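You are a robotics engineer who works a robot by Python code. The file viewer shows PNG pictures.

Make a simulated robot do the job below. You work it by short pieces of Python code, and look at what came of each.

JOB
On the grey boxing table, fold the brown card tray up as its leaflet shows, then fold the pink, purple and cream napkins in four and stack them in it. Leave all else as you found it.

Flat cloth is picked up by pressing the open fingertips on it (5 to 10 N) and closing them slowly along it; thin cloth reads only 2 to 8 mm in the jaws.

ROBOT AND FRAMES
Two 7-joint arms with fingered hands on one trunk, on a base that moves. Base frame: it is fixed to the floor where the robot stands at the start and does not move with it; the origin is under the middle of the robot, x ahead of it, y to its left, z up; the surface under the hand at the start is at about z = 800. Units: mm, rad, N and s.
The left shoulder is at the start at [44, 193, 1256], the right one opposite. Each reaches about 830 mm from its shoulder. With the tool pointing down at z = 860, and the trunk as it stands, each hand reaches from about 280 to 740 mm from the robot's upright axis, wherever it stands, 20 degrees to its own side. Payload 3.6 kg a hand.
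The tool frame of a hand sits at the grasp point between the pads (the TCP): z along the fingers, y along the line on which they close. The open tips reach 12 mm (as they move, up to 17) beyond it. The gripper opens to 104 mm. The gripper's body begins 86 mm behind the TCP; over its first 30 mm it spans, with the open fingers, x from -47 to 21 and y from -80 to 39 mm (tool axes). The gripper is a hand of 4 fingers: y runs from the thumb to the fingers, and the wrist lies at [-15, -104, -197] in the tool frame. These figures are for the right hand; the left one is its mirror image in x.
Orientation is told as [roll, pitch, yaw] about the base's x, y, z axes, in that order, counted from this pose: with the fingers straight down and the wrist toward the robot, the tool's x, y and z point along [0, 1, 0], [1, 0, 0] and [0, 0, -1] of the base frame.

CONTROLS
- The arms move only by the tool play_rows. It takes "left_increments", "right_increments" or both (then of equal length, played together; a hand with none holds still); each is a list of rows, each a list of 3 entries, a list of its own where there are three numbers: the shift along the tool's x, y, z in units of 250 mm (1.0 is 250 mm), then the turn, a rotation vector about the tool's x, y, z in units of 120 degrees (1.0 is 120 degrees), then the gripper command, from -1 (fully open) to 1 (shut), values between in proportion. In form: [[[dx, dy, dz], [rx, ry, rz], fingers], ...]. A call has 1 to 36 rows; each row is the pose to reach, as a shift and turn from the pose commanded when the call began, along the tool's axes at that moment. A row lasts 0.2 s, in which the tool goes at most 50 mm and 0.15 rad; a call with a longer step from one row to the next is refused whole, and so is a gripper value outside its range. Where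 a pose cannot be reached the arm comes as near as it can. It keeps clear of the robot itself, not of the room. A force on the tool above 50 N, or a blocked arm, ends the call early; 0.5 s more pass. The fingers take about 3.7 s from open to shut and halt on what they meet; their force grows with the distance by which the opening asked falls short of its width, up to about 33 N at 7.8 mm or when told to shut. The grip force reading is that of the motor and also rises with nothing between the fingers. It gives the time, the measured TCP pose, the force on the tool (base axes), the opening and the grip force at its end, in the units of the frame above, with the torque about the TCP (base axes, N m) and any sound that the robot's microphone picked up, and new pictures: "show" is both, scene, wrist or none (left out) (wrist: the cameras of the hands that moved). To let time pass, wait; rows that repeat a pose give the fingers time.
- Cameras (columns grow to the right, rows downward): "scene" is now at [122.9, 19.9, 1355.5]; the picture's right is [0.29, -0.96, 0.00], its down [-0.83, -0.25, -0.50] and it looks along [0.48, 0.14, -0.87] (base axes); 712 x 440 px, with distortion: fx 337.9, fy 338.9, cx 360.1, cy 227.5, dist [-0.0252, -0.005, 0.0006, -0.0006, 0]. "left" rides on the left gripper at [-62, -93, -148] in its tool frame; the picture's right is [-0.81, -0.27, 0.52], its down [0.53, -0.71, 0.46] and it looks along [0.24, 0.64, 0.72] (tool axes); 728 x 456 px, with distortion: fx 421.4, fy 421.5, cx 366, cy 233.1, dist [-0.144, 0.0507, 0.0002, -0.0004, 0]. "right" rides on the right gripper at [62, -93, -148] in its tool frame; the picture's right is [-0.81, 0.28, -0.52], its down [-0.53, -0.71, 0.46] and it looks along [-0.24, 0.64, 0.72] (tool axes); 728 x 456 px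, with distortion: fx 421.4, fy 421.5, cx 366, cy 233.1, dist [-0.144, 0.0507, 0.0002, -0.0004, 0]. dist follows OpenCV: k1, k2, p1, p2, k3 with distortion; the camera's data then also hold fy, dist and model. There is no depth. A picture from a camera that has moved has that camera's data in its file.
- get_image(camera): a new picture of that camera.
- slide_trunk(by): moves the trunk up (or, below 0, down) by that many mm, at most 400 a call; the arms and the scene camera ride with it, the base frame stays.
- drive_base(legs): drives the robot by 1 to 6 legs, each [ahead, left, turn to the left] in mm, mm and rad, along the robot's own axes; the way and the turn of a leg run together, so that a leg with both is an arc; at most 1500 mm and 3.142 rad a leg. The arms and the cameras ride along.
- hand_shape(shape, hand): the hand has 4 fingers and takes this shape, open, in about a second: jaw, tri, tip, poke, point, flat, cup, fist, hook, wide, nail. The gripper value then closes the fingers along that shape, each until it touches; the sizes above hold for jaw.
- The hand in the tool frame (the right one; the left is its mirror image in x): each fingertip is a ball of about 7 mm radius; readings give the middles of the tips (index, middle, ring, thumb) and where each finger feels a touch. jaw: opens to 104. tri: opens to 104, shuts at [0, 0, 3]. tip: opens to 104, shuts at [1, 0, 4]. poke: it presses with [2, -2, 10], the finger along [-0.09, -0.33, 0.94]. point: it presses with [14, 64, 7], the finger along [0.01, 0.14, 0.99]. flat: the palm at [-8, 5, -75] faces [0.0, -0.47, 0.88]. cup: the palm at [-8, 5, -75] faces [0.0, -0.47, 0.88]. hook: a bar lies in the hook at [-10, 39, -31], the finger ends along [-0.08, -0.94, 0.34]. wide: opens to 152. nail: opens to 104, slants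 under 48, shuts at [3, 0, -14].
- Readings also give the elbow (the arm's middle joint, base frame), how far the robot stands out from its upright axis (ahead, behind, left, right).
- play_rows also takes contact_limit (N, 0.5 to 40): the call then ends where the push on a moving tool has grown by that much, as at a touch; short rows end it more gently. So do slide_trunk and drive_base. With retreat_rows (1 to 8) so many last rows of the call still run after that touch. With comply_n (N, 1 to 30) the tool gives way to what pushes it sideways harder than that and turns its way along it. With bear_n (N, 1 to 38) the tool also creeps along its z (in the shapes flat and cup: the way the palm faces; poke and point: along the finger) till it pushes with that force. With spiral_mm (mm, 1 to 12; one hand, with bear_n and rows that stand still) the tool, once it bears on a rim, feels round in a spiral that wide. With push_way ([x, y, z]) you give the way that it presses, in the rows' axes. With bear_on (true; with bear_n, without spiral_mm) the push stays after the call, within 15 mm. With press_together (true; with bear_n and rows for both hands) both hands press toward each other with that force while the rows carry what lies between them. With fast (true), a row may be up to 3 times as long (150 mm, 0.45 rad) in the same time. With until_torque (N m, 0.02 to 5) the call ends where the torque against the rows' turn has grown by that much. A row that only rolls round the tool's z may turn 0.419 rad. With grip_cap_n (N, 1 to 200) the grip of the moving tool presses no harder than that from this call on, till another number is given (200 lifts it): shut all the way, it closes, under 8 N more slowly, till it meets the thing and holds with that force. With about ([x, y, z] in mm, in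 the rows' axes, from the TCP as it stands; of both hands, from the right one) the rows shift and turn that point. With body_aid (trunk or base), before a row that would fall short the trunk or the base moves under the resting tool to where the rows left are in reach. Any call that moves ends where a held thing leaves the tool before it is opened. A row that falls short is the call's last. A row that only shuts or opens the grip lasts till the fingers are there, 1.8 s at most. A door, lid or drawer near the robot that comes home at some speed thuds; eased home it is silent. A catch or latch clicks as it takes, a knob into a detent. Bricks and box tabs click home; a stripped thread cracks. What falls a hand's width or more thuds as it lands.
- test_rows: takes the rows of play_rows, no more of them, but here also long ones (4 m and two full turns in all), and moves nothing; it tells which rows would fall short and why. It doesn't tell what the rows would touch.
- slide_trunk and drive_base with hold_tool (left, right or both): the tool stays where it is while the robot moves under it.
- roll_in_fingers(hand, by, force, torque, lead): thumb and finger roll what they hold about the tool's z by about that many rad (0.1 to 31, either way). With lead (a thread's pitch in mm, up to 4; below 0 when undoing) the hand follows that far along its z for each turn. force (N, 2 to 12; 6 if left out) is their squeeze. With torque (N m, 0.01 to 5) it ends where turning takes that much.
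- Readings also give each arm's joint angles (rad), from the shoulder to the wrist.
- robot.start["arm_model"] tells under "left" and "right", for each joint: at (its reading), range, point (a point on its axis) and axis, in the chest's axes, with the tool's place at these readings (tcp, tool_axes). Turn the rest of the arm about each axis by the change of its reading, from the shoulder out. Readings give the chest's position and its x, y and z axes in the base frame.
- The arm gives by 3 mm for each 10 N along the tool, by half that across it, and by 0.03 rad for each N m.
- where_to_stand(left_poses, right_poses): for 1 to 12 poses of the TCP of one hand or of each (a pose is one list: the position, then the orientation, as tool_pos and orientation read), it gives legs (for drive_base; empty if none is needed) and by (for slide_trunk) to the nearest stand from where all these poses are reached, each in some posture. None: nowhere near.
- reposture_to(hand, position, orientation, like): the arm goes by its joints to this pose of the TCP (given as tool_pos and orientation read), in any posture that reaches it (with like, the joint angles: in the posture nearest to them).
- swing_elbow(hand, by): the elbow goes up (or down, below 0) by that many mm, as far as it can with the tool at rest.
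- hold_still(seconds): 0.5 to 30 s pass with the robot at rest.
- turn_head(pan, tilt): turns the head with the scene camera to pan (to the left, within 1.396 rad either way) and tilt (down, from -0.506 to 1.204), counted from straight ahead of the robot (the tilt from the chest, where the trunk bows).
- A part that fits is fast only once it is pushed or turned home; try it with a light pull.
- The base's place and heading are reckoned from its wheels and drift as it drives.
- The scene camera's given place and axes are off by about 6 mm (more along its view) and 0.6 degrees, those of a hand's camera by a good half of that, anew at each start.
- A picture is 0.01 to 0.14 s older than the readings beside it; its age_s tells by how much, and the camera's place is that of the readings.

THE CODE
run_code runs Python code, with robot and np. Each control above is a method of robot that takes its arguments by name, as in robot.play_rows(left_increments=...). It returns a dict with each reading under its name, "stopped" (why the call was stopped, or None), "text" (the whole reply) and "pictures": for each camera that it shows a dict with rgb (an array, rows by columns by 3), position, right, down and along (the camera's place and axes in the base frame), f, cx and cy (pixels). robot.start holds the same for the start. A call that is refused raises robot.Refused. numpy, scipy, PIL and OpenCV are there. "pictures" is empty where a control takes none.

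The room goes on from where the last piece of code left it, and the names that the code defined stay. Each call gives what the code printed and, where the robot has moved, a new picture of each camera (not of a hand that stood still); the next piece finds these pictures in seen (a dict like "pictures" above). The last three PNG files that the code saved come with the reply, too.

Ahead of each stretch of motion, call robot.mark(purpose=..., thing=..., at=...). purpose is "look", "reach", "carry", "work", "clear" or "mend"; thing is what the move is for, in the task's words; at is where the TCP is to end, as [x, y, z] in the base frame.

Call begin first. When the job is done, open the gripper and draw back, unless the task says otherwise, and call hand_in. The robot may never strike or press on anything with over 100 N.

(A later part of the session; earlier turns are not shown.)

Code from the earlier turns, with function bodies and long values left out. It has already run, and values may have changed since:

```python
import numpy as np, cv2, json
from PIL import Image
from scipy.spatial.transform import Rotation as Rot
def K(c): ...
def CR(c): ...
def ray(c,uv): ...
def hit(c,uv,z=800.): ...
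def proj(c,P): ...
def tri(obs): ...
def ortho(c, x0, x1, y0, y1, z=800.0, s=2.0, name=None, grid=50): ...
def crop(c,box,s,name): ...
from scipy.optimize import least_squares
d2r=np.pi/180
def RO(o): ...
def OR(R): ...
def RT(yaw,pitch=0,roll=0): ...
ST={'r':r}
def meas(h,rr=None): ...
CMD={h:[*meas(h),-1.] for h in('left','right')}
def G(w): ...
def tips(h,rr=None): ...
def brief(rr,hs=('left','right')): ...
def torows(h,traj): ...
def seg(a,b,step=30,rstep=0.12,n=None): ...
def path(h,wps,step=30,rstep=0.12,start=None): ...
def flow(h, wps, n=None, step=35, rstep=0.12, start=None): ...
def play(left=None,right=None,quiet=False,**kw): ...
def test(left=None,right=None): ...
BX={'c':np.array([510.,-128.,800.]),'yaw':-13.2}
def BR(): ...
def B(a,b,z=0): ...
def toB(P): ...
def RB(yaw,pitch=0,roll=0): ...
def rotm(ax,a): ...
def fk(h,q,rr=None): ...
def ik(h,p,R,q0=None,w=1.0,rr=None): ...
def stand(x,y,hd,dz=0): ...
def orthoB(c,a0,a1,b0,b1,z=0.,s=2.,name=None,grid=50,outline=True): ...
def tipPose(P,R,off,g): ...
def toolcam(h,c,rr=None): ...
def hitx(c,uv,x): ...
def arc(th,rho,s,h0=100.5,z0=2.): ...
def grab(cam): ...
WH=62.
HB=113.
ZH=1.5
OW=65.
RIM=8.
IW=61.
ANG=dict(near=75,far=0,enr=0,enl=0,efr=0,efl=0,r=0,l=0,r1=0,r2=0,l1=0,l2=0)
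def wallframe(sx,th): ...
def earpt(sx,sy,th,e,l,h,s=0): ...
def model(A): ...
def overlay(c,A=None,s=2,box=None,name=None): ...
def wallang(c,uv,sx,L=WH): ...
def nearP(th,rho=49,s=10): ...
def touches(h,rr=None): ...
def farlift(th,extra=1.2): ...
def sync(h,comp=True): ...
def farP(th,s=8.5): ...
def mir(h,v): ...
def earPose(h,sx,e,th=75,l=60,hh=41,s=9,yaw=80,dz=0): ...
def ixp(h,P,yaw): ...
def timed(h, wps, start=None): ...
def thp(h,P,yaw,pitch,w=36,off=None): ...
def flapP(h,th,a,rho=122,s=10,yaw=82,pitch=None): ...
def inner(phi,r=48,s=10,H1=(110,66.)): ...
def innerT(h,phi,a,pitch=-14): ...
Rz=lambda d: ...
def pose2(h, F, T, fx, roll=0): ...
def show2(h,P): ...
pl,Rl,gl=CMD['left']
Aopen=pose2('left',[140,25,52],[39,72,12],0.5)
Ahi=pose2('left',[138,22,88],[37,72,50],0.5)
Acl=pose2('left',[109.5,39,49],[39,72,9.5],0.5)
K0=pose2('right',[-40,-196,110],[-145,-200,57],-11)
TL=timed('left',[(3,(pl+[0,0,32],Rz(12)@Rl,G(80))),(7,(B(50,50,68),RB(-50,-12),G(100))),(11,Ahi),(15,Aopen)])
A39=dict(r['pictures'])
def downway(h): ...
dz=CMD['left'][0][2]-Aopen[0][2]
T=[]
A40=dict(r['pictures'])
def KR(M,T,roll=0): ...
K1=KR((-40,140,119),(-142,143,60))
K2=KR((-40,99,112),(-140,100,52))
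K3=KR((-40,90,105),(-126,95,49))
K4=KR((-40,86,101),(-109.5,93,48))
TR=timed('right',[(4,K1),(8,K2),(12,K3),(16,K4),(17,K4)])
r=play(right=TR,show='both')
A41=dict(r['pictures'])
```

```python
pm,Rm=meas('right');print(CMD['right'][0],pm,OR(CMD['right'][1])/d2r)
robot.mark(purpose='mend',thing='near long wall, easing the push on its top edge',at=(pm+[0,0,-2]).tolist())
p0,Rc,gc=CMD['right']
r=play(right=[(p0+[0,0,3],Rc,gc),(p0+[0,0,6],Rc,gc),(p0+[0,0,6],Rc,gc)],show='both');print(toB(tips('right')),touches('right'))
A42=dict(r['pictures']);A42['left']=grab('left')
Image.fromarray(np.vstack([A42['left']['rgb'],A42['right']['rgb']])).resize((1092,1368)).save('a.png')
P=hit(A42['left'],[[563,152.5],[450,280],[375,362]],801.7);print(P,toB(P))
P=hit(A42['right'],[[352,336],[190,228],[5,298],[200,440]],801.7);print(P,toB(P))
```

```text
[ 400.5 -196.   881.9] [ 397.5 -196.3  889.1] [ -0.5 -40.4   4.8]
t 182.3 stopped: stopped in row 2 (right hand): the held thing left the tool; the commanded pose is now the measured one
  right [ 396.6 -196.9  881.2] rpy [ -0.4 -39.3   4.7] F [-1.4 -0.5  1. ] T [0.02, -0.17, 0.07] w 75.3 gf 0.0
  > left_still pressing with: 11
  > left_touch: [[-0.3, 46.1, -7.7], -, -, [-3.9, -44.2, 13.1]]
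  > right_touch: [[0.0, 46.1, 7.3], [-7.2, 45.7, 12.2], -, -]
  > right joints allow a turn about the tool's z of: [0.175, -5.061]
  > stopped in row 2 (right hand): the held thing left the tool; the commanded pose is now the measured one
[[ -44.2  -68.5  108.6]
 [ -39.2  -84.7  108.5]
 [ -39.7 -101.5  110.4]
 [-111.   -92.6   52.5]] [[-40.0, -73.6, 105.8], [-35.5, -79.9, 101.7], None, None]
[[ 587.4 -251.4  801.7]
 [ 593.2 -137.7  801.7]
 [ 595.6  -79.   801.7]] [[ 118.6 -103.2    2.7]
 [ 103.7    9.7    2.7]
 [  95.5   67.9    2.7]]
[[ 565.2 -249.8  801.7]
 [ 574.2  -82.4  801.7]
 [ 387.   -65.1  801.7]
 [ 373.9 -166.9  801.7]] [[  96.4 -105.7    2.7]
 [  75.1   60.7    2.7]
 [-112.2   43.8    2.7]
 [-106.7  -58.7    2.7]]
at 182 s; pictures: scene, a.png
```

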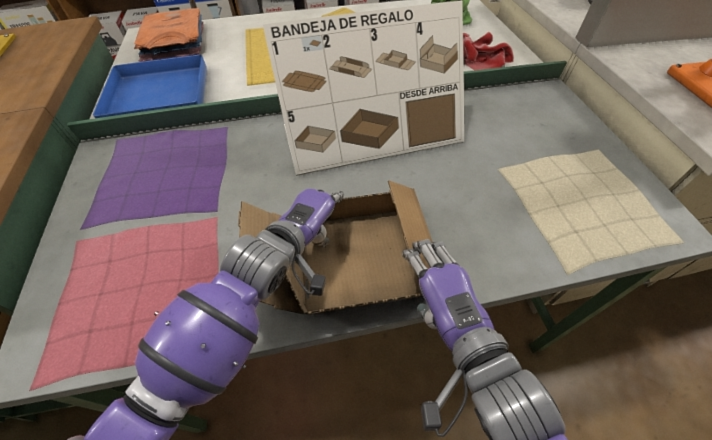

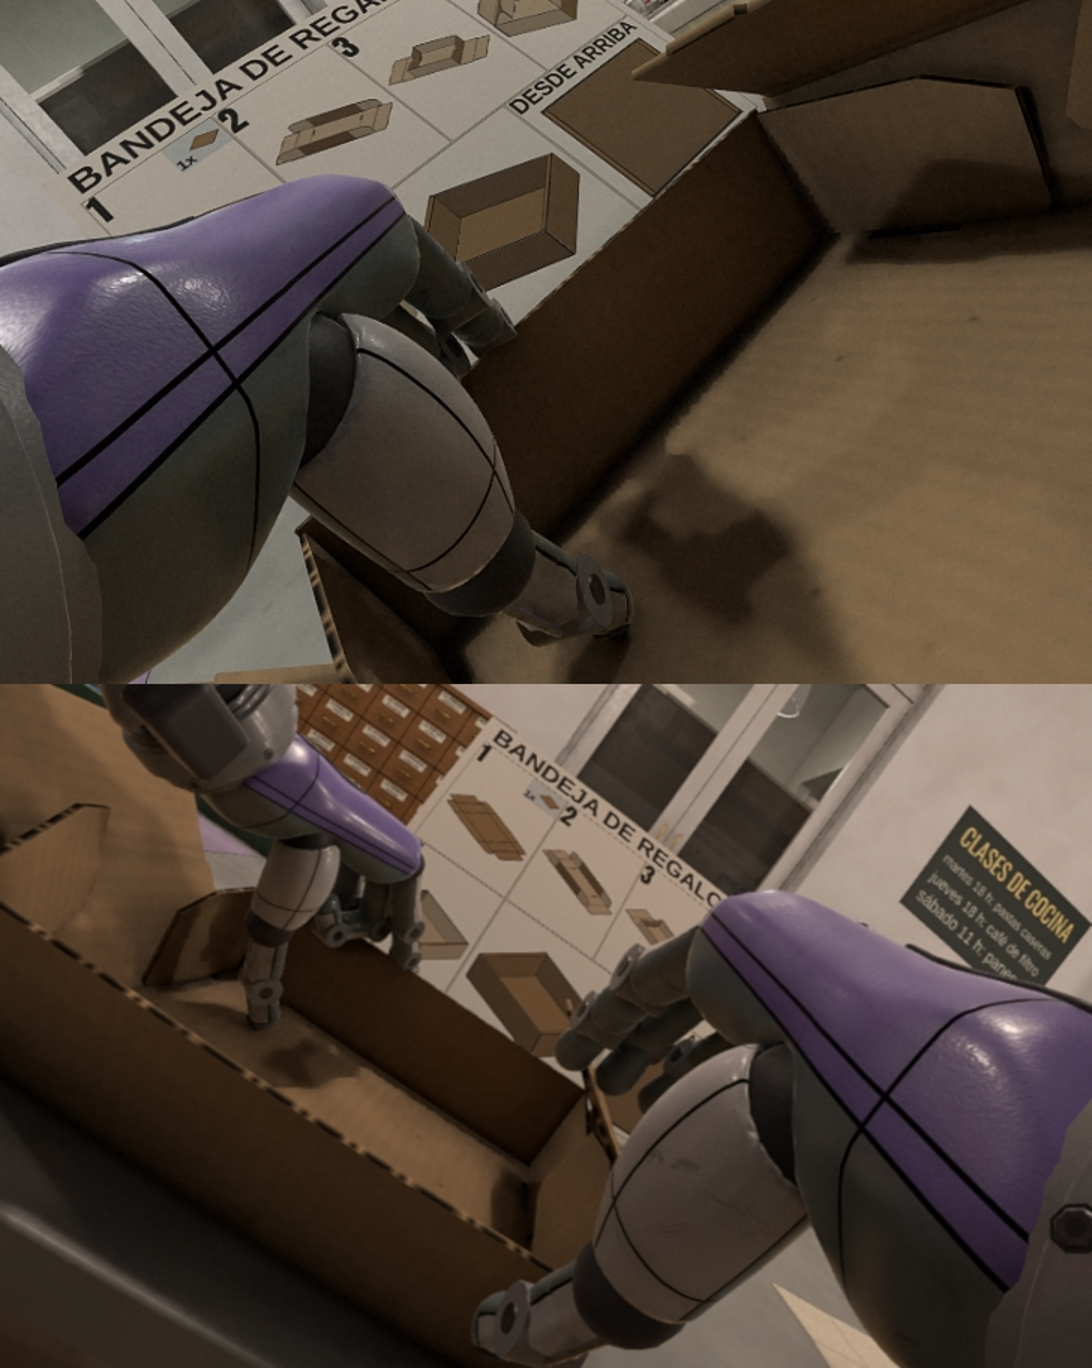

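```python
print(BX,CMD['right'][0],CMD['left'][0],ST['r']['clock'])
A43={k:grab(k) for k in('left','right','scene')}
crop(A43['left'],(364,0,728,300),4,'a.png')
crop(A43['scene'],(220,150,500,380),5,'b.png')
crop(A43['right'],(0,100,420,456),3.2,'c.png')
```

```text
{'c': array([ 489.4, -128.5,  799. ]), 'yaw': -10.4} [ 397.  -196.8  880.9] [574.7 -90.5 832.1] 182.3
at 182 s; pictures: a.png, b.png, c.png
```

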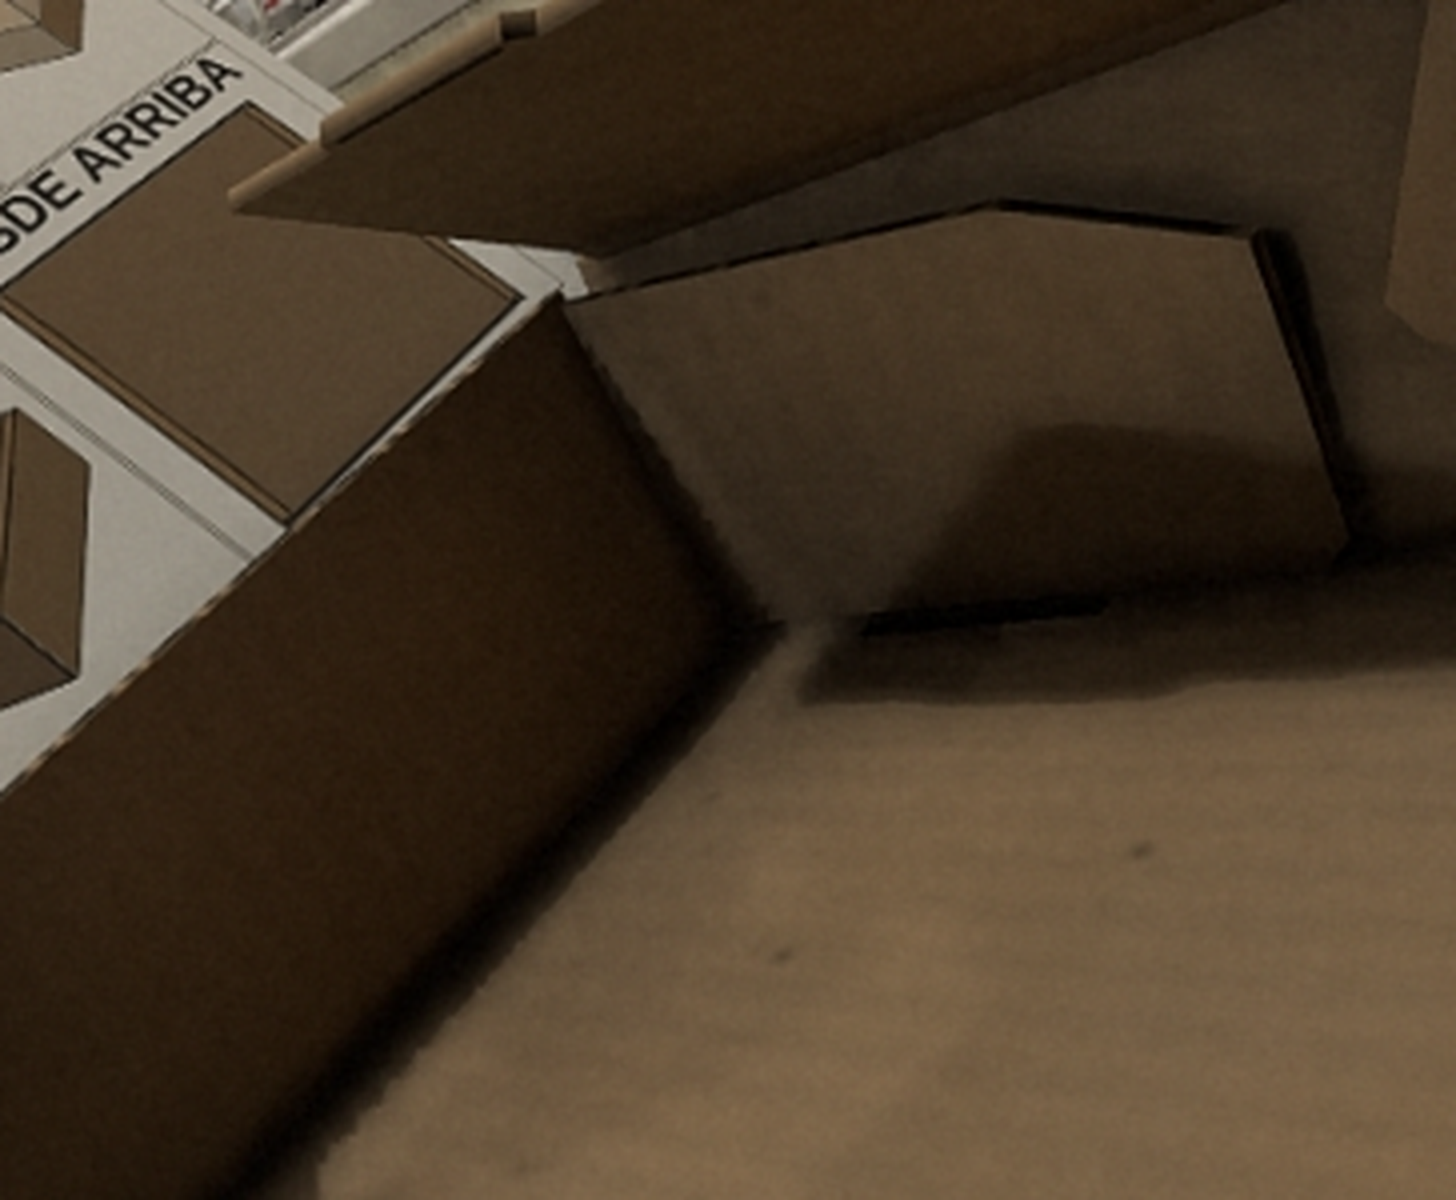

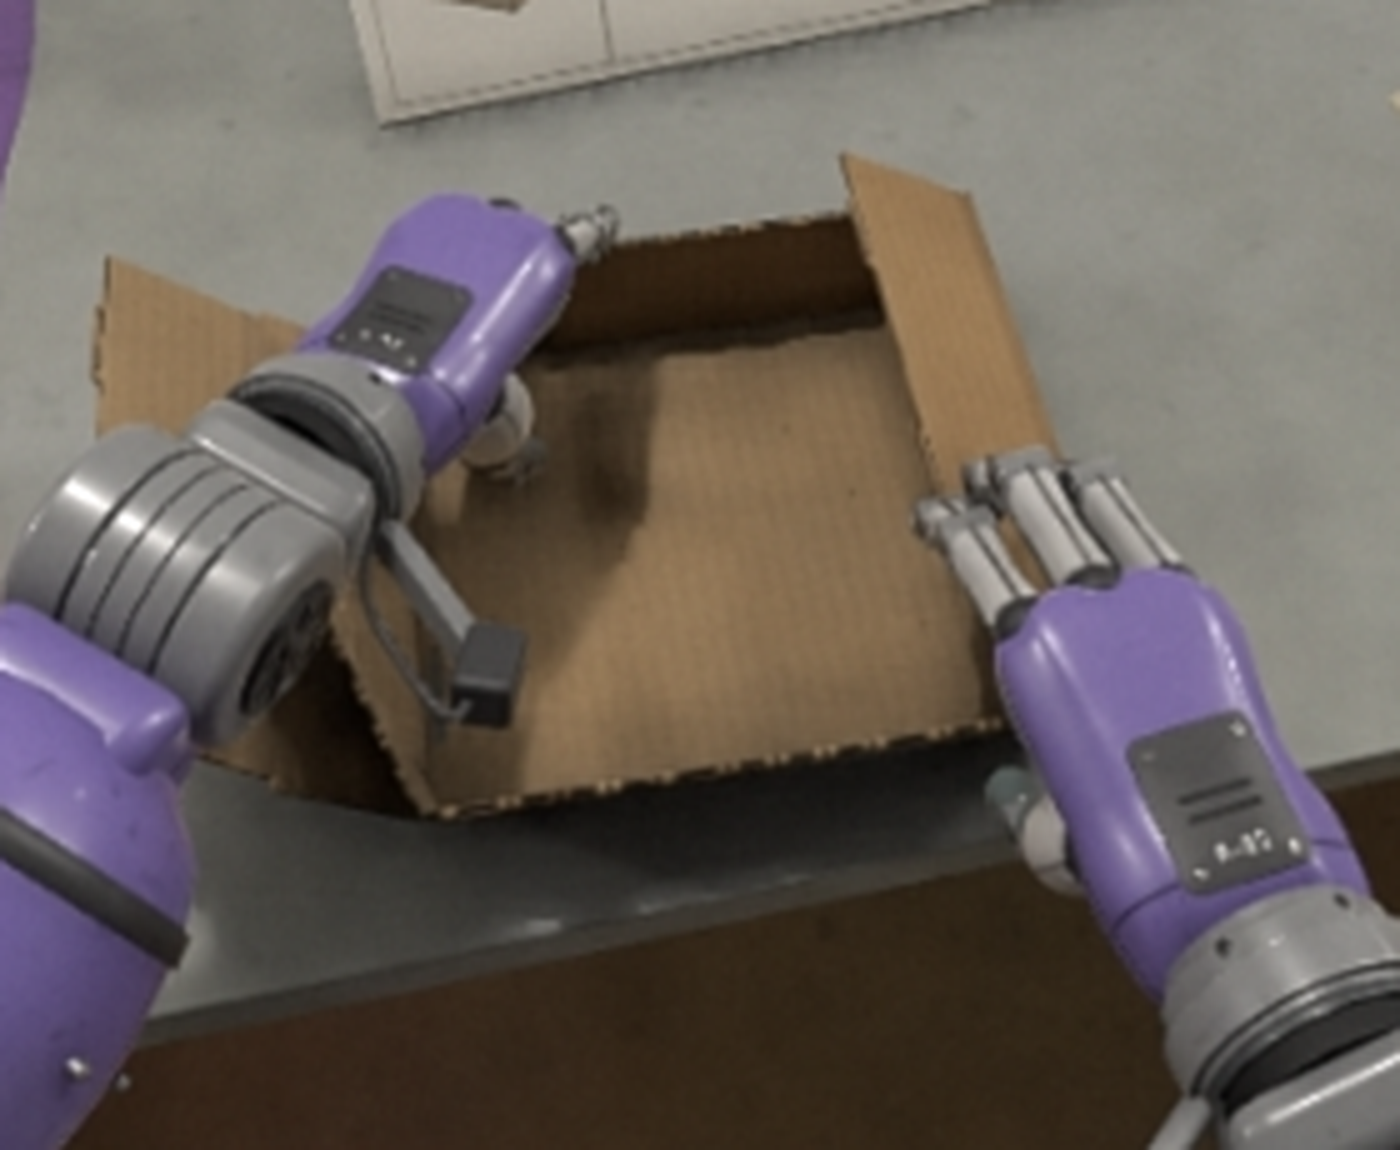

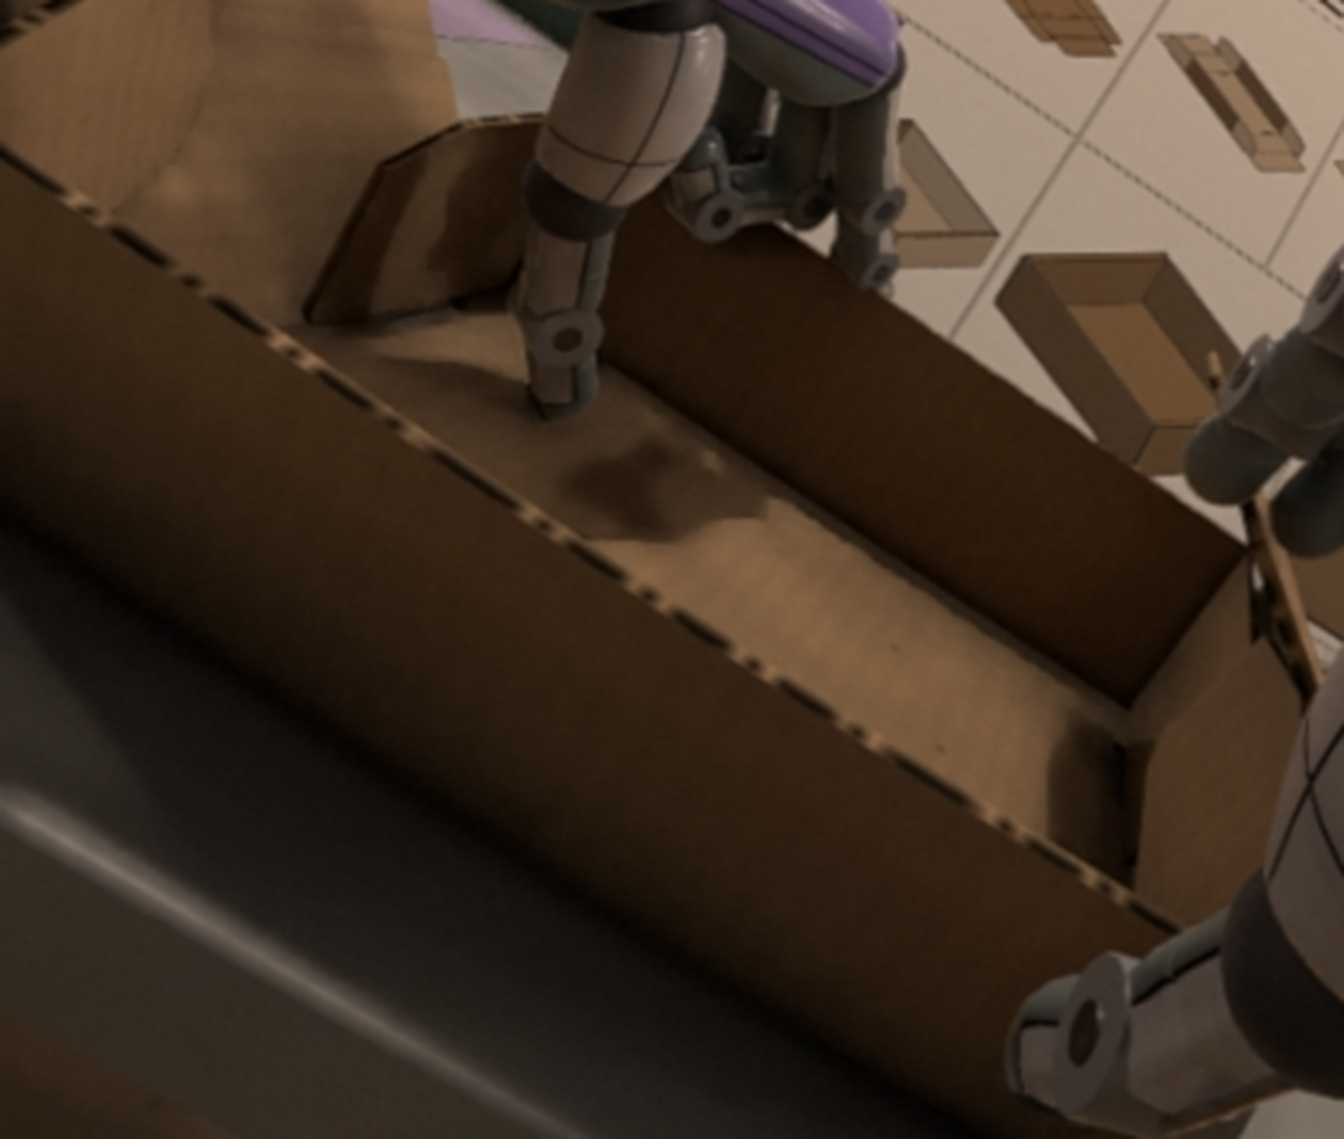

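```python
def flap(s,A):
    sy=-1 if s=='r' else 1;p=np.array([0,sy*HB,ZH]);a=0;out=[p]
    for ln,da in((OW,A[s]),(RIM,A[s+'1']),(IW,A[s+'2'])):
        a+=da*d2r;p=p+ln*np.array([0,sy*np.cos(a),np.sin(a)]);out.append(p)
    return out
def wtop(sx,y):
    def f(A):
        o,w,n=wallframe(sx,A['far' if sx>0 else 'near']);return o+w*WH+[0,y,0]
    return f
def fitbox(pts,lines=(),free=(),apply=True):
    # pts: (cam,uv,point or f(A)[,weight]); lines: (cam,uv,f1,f2)
    c0=BX['c'].copy();y0=BX['yaw']
    ev=lambda q,A: np.array(q(A) if callable(q) else q,float)
    def un(x):
        A=dict(ANG)
        for k,v in zip(free,x[3:]):
            A[k]=v
            if k in('r1','l1'): A[k[0]+'2']=v
        return c0+[x[0],x[1],0],Rz(y0+x[2]),A
    def f(x):
        c,R,A=un(x);e=[]
        for it in pts:
            cam,uv,q=it[:3];P=c+R@ev(q,A);d=ray(cam,uv)[0];v=P-cam['position'];e+=list((it[3] if len(it)>3 else 1)*(v-d*(v@d)))
        for cam,uv,q1,q2 in lines:
            P1=c+R@ev(q1,A);P2=c+R@ev(q2,A);d=ray(cam,uv)[0];n=np.cross(d,P2-P1);e.append((P1-cam['position'])@n/np.linalg.norm(n))
        return np.array(e)
    s=least_squares(f,[0,0,0]+[ANG[k] for k in free]);c,R,A=un(s.x)
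    print('centre',c,'yaw',round(y0+s.x[2],2),{k:round(A[k],1) for k in free},'res',[round(float(np.linalg.norm(s.fun[3*i:3*i+3])),1) for i in range(len(pts))],s.fun[3*len(pts):])
    if apply: BX['c']=c;BX['yaw']=y0+s.x[2];ANG.update(A)
SP1=[7.6,-58.8,2.7];SP2=[41.9,-38.4,2.7];SP3=[-53.9,-72.2,2.7]
L_,R_,S_=A43['left'],A43['right'],A43['scene']
fitbox([(L_,[649.5,212.8],SP1),(L_,[559.5,239],SP2),(L_,[640.3,151.8],[33.5,-107.5,2.5]),(L_,[579.5,157],[70.5,-107.5,2.5]),(L_,[504,73],wtop(1,-110)),
 (R_,[293.4,334],SP1),(R_,[280.3,302.5],SP2),(R_,[353.1,320.6],[98.3,-109.8,2.7]),(R_,[389.7,271],wtop(1,-110)),
 (L_,[422,50],lambda A:flap('r',A)[3]+[92,0,0]),(L_,[509,65],lambda A:flap('r',A)[1]+[100,0,0]),(S_,[389,180.6],lambda A:flap('r',A)[3]+[92,0,0],.4),(S_,[414,188.6],lambda A:flap('r',A)[1]+[100,0,0],.4),(S_,[306.4,312.4],wtop(-1,111),.4)],
 [(R_,uv,wtop(-1,100),wtop(-1,-100)) for uv in([0,147],[185,272],[362,388])],free=('far','near','r','r1'))
print(toB(tips('right')),toB(tips('left')))
ANG.update(enr=95,efr=90,efl=88,enl=68)
overlay(L_,name='a.png');overlay(R_,name='b.png');overlay(S_,s=4,box=(200,150,540,360),name='c.png');
```

```text
centre [ 506.4 -135.8  799. ] yaw -2.97 {'far': np.float64(92.2), 'near': np.float64(68.9), 'r': np.float64(84.0), 'r1': np.float64(32.3)} res [2.0, 2.1, 2.2, 2.3, 0.7, 2.1, 2.8, 1.2, 0.2, 0.0, 1.3, 0.1, 0.5, 1.6] [-0.8  0.2 -0.3]
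[[ -70.1  -55.7  108.6]
 [ -67.2  -72.5  108.5]
 [ -69.8  -89.1  110.4]
 [-139.5  -71.    52.5]] [[109.7  28.   60.4]
 [ 48.6  73.5  78.3]
 [ 50.5  91.6  83.3]
 [ 39.3  68.9  13.2]]
at 182 s; pictures: a.png, b.png, c.png
```

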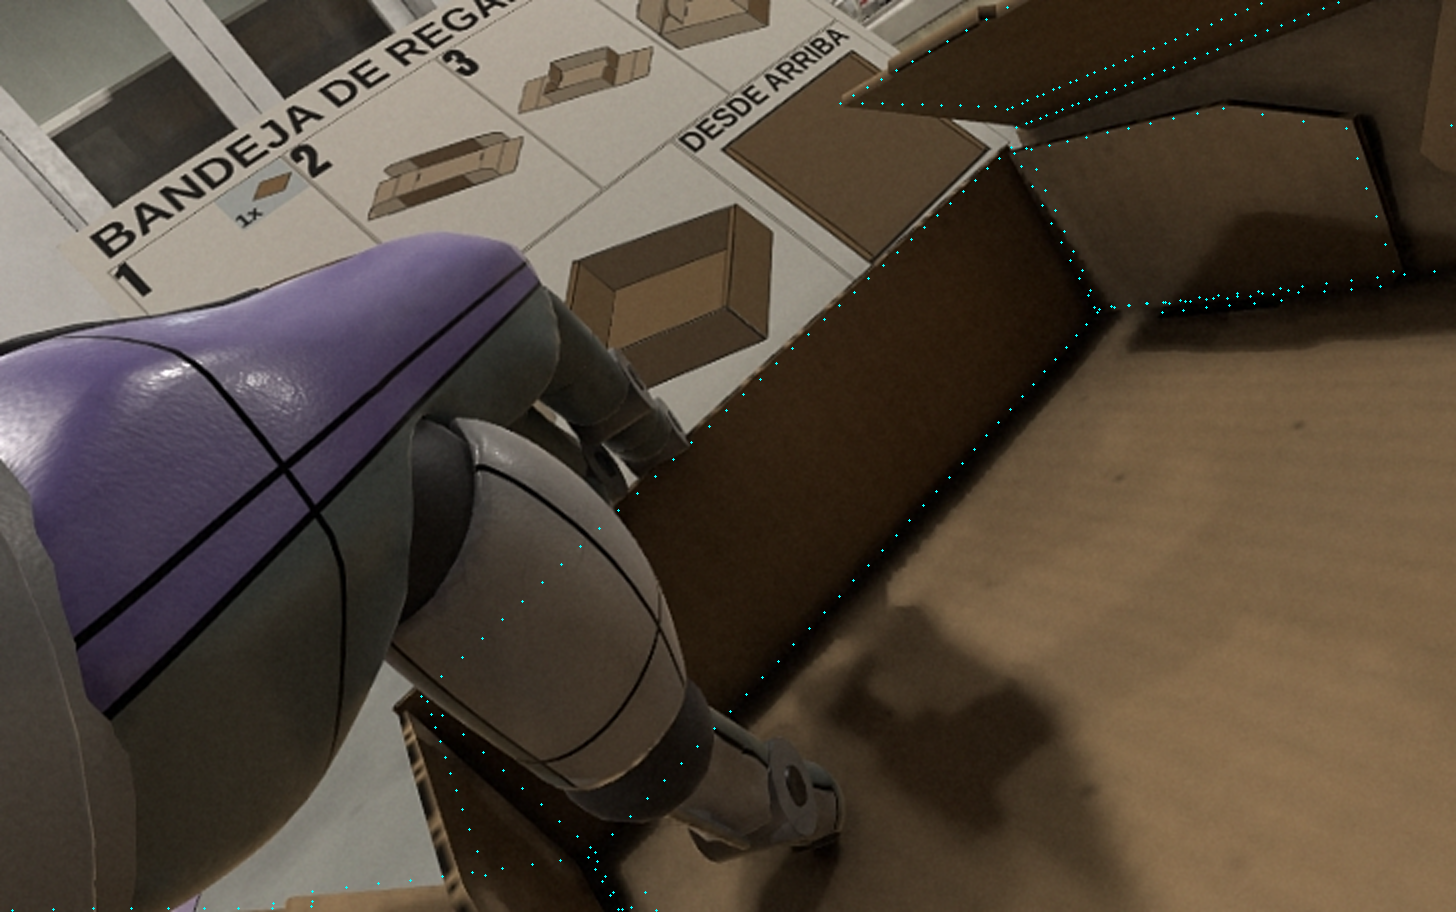

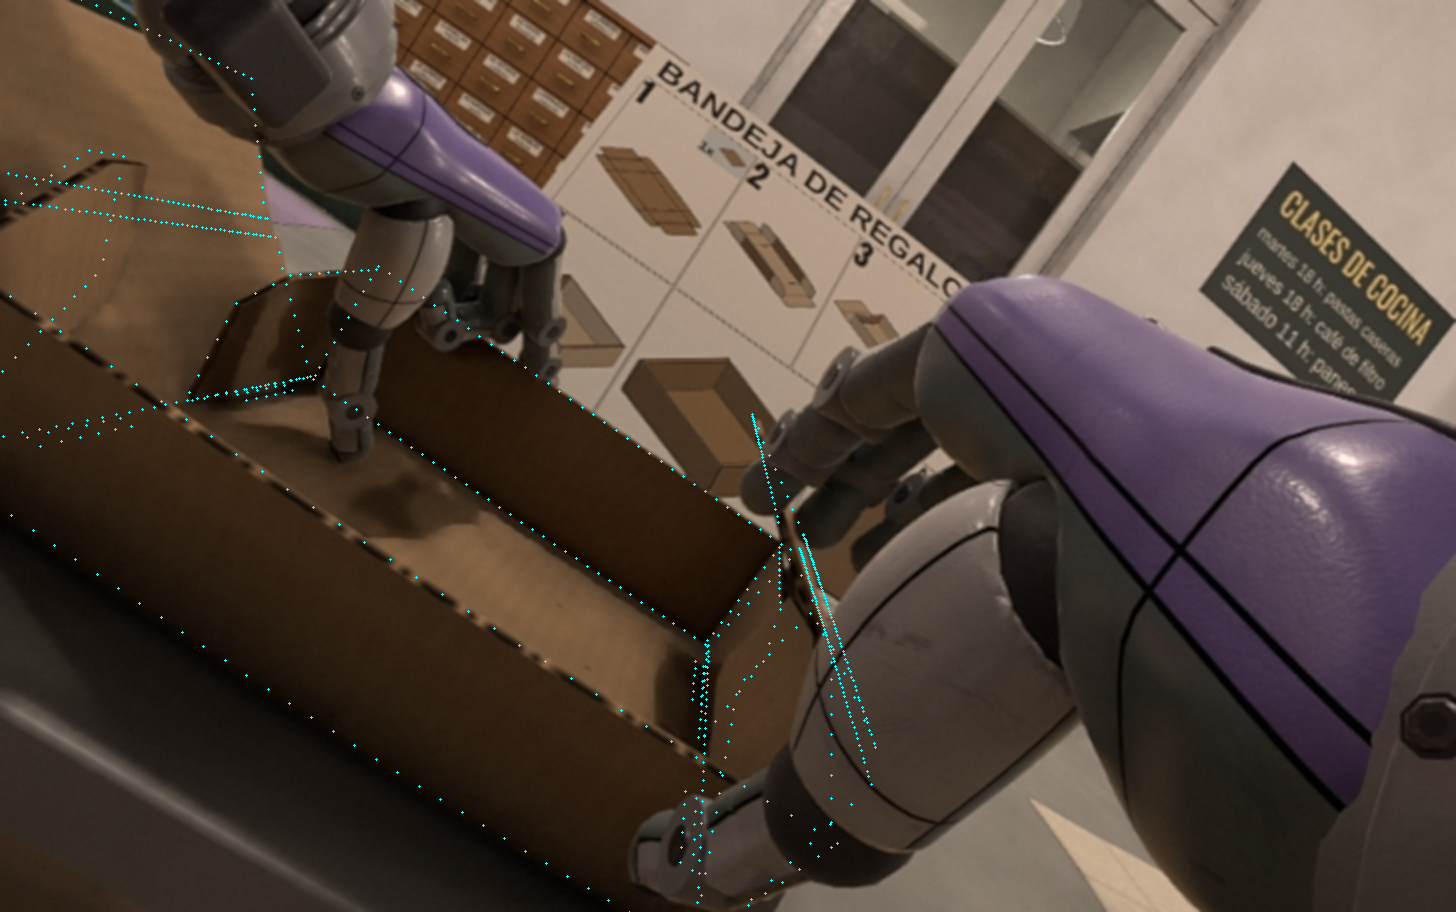

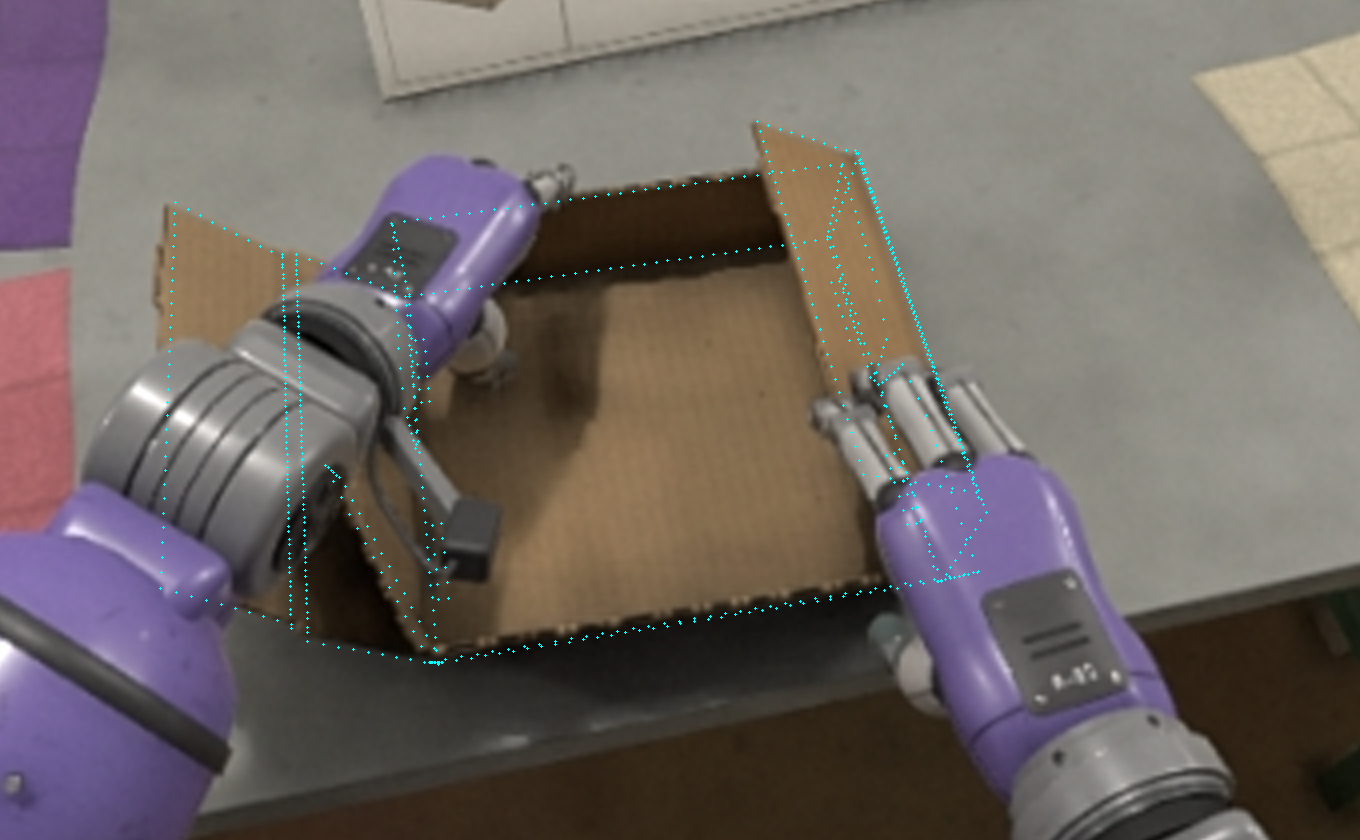

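```python
robot.mark(purpose='work',thing='near long wall and right inner wall of the card tray',at=KR((-53,69,100),(-104,73,41))[0].tolist())
sync('left')
r=play(left=[tuple(CMD['left'])]*4,bear_n=17,bear_on=True,push_way=downway('left'));print(toB(tips('left')),touches('left'))
sync('right',False)
S1=KR((-55,71,103),(-124,72,43));S2=KR((-53,69,100),(-104,73,41))
for P in(S1,S2): show2('',P)
TR=timed('right',[(4,S1),(10,S2),(11,S2)])
test(right=TR)
r=play(right=TR,show='both');print(toB(tips('right')),touches('right'),touches('left'))
A44=dict(r['pictures']);A44['left']=grab('left')
ANG.update(near=88,r=88,r1=34,r2=34,enr=90,enl=85)
overlay(A44['left'],name='a.png');overlay(A44['right'],name='b.png');overlay(A44['scene'],s=4,box=(200,150,540,360),name='c.png');
```

```text
t 183.7 stopped: None
  left [575.5 -87.2 835.2] rpy [ -0.2 -28.8 -34.7] F [ 2.   3.7 17.5] T [-0.05, 0.2, 0.15] w 89.4 gf 5.0
  > left_mean force: [2.4, 3.52, 16.15]
  > left_still pressing with: 17
  > left_touch: [[-1.1, 45.9, -7.8], -, -, [-4.2, -43.8, 13.5]]
  > right_mean force: [0.31, 0.59, 2.19]
  > right_touch: [[2.6, 46.4, 8.8], [-7.7, 42.8, 11.8], -, -]
  > left joints allow a turn about the tool's z of: [0.698, -0.349]
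[[109.6  28.2  60.1]
 [ 48.5  73.7  78. ]
 [ 50.5  91.9  83. ]
 [ 39.2  69.1  12.9]] [[96.9, 32.0, 65.2], None, None, [37.1, 65.3, 3.3]]
[-92.3 -66.4  75. ] [  0.  -42.6  10. ] 76.3
[-82.1 -66.3  72.2] [  0.  -51.2  16.9] 62.8
every row is in reach
right fingertips at the last pose, as now bent (base frame): [[449.0, -185.0, 900.0], [453.0, -202.0, 900.0], [455.0, -218.0, 903.0], [396.0, -205.0, 832.0]]
t 186.3 stopped: None
  right [ 419.5 -198.6  870.5] rpy [  0.1 -50.9  13.6] F [-0.4  0.1  1.5] T [0.0, -0.04, 0.04] w 59.1 gf 2.7
  > left_still pressing with: 17
  > left_touch: [[-1.5, 45.9, -8.2], -, -, [-4.4, -43.6, 13.5]]
  > right_touch: [[1.3, 35.0, 3.8], [-7.3, 37.3, 12.1], -, [-2.8, -33.8, 7.6]]
  > right joints allow a turn about the tool's z of: [0.524, -1.92]
[[ -59.9  -54.    97.5]
 [ -54.2  -70.    98. ]
 [ -56.1  -87.6   96.5]
 [-103.   -72.9   42.3]] [[-59.9, -58.8, 96.3], [-49.9, -64.8, 92.8], None, [-97.5, -74.2, 40.5]] [[96.5, 31.8, 65.4], None, None, [37.0, 65.1, 3.4]]
at 186 s; pictures: scene, right, a.png, b.png, c.png
```

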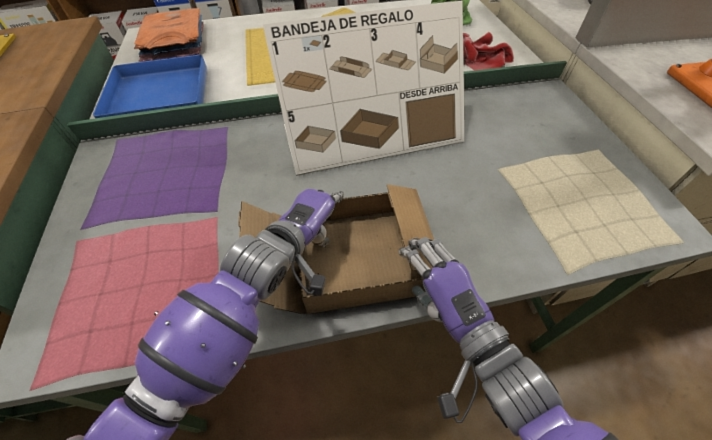

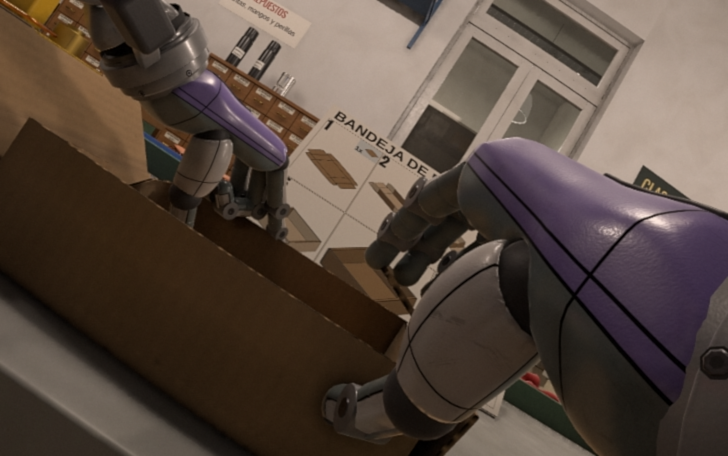

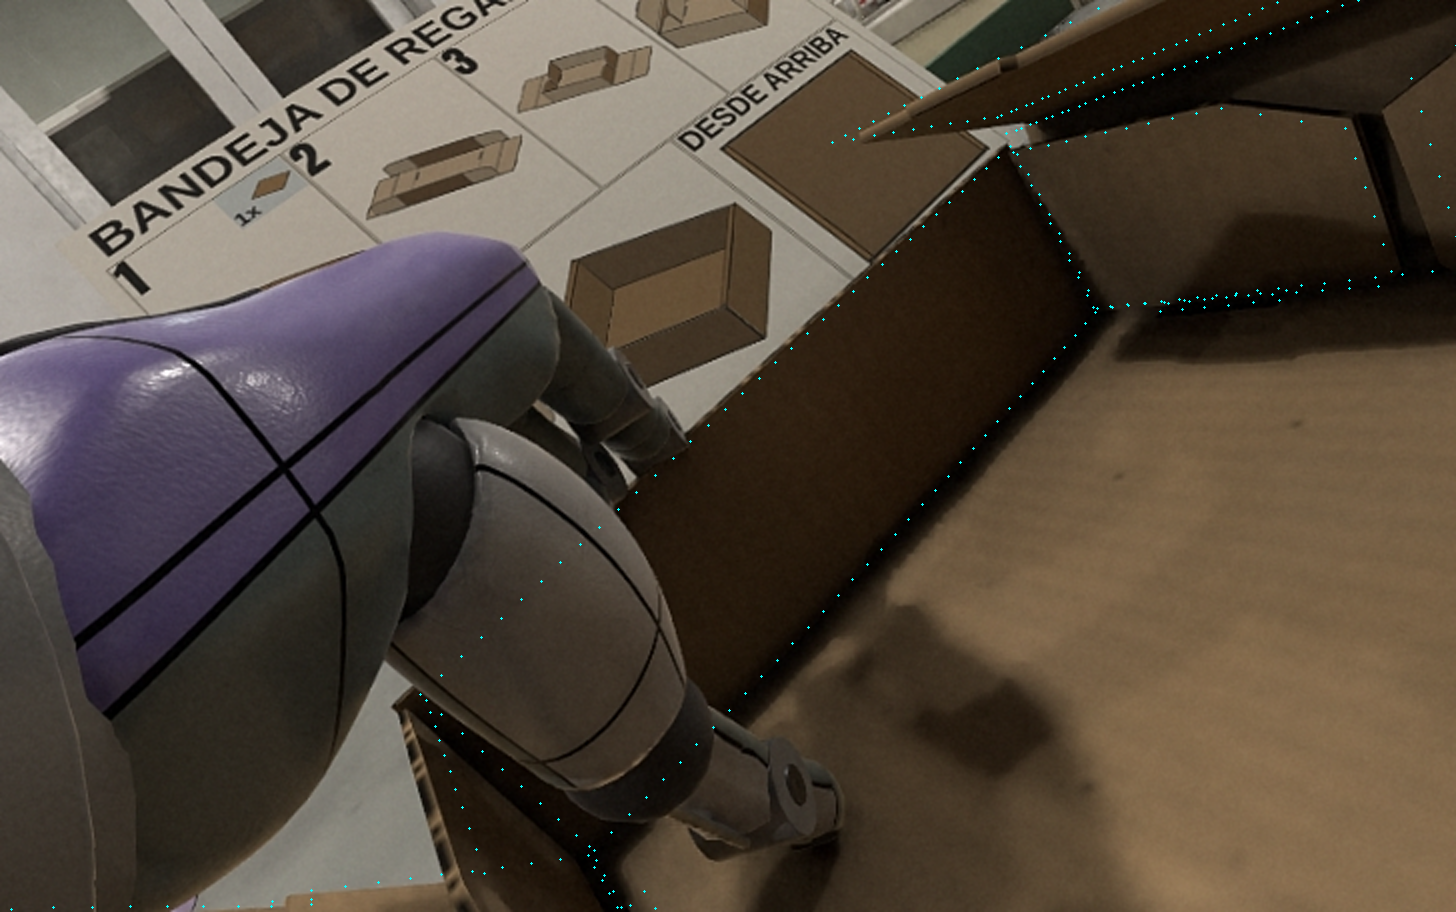

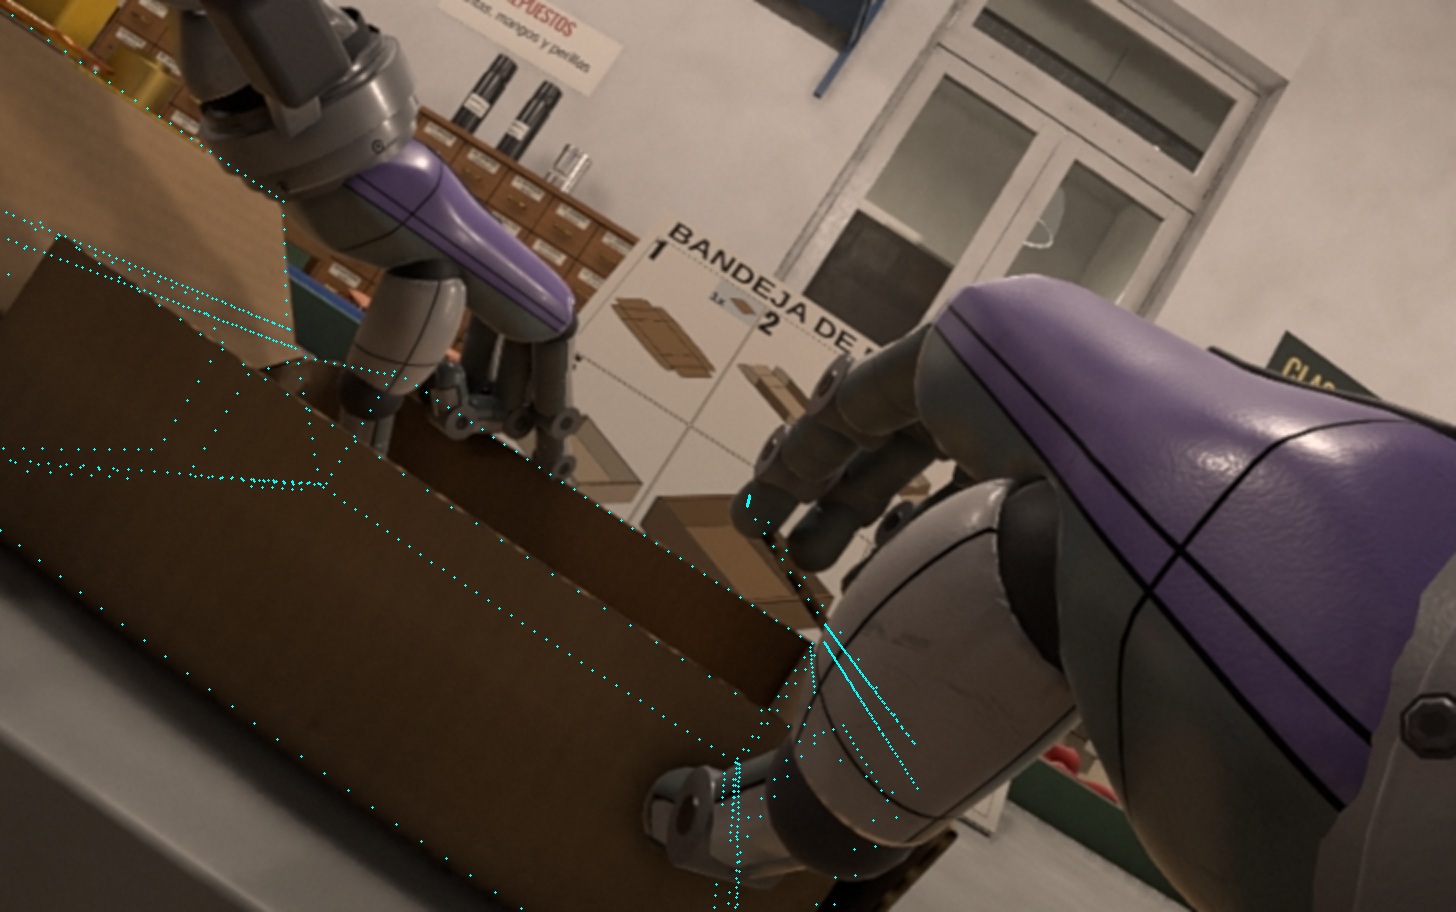

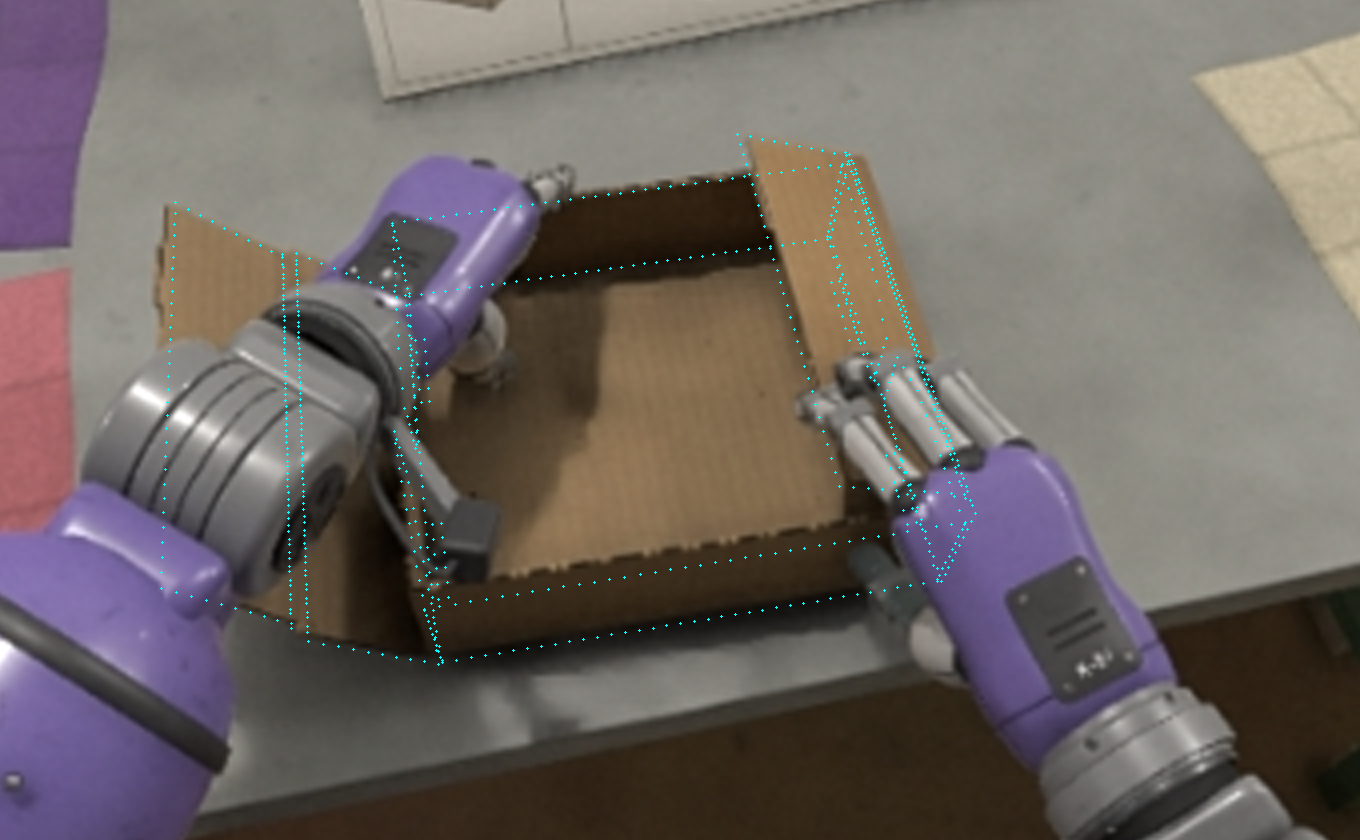

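```python
import time, inspect
print(ANG, BX)
print(ST['r']['text'])
from PIL import Image
for cam in ['scene','left','right']:
    c=grab(cam)
    Image.fromarray(c['rgb']).resize((c['rgb'].shape[1]*2,c['rgb'].shape[0]*2),Image.LANCZOS).save(f'{cam}_now.png')
```

```text
{'near': 88, 'far': np.float64(92.21351558918728), 'enr': 90, 'enl': 85, 'efr': 90, 'efl': 88, 'r': 88, 'l': 44, 'r1': 34, 'r2': 34, 'l1': 4, 'l2': 4} {'c': array([ 506.4, -135.8,  799. ]), 'yaw': np.float64(-2.9653169142291658)}
clock: 186.3
left_tool_pos: [575.4, -87.2, 835.2]
left_orientation: [-0.004, -0.501, -0.606]
left_force: [2.1, 3.5, 16.7]
left_still pressing with: 17
left_ft_torque: [-0.06, 0.18, 0.16]
left_grip_width: 89.1
left_finger_force: 5.4
left_shape: nail
left_fingertips: [[2.4, 54.7, 2.8], [8.7, -3.2, -49.5], [25.2, -7.7, -57.7], [0.1, -39.4, 4.9]]
left_touch: [[-1.5, 45.9, -8.2], -, -, [-4.4, -43.6, 13.5]]
left_joint angles: [0.415, 0.288, -0.464, 1.723, 0.112, -0.532, 0.206]
left_elbow: [207.0, 214.0, 957.0]
right_tool_pos: [419.5, -198.6, 870.5]
right_orientation: [0.002, -0.888, 0.237]
right_force: [-0.4, 0.1, 1.5]
right_ft_torque: [0.0, -0.04, 0.04]
right_grip_width: 59.1
right_finger_force: 2.7
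right_shape: jaw
right_fingertips: [[5.9, 36.8, 4.1], [-11.1, 37.8, 4.4], [-27.4, 32.3, 0.1], [0.1, -35.5, 2.7]]
right_touch: [[1.3, 35.0, 3.8], [-7.3, 37.3, 12.1], -, [-2.8, -33.8, 7.6]]
right_joint angles: [-0.105, 0.407, -0.304, 1.976, -0.136, 0.105, 0.356]
right_elbow: [-66.0, -316.0, 981.0]
right joints allow a turn about the tool's z of: [0.524, -1.92]
trunk travel left (down, up): [-481.0, 55.0]
robot x, y, heading: [54.2, -29.5, -0.227]
stands out: [580.0, 260.0, 340.0, 380.0]
chest position: [76.2, -32.0, 1262.6]
chest axes: [[0.9242, -0.2095, -0.3194], [0.221, 0.9753, -0.0003], [0.3116, -0.0704, 0.9476]]
head pan, tilt: [0.0, 0.949]
at 186 s; pictures: scene_now.png, left_now.png, right_now.png
```

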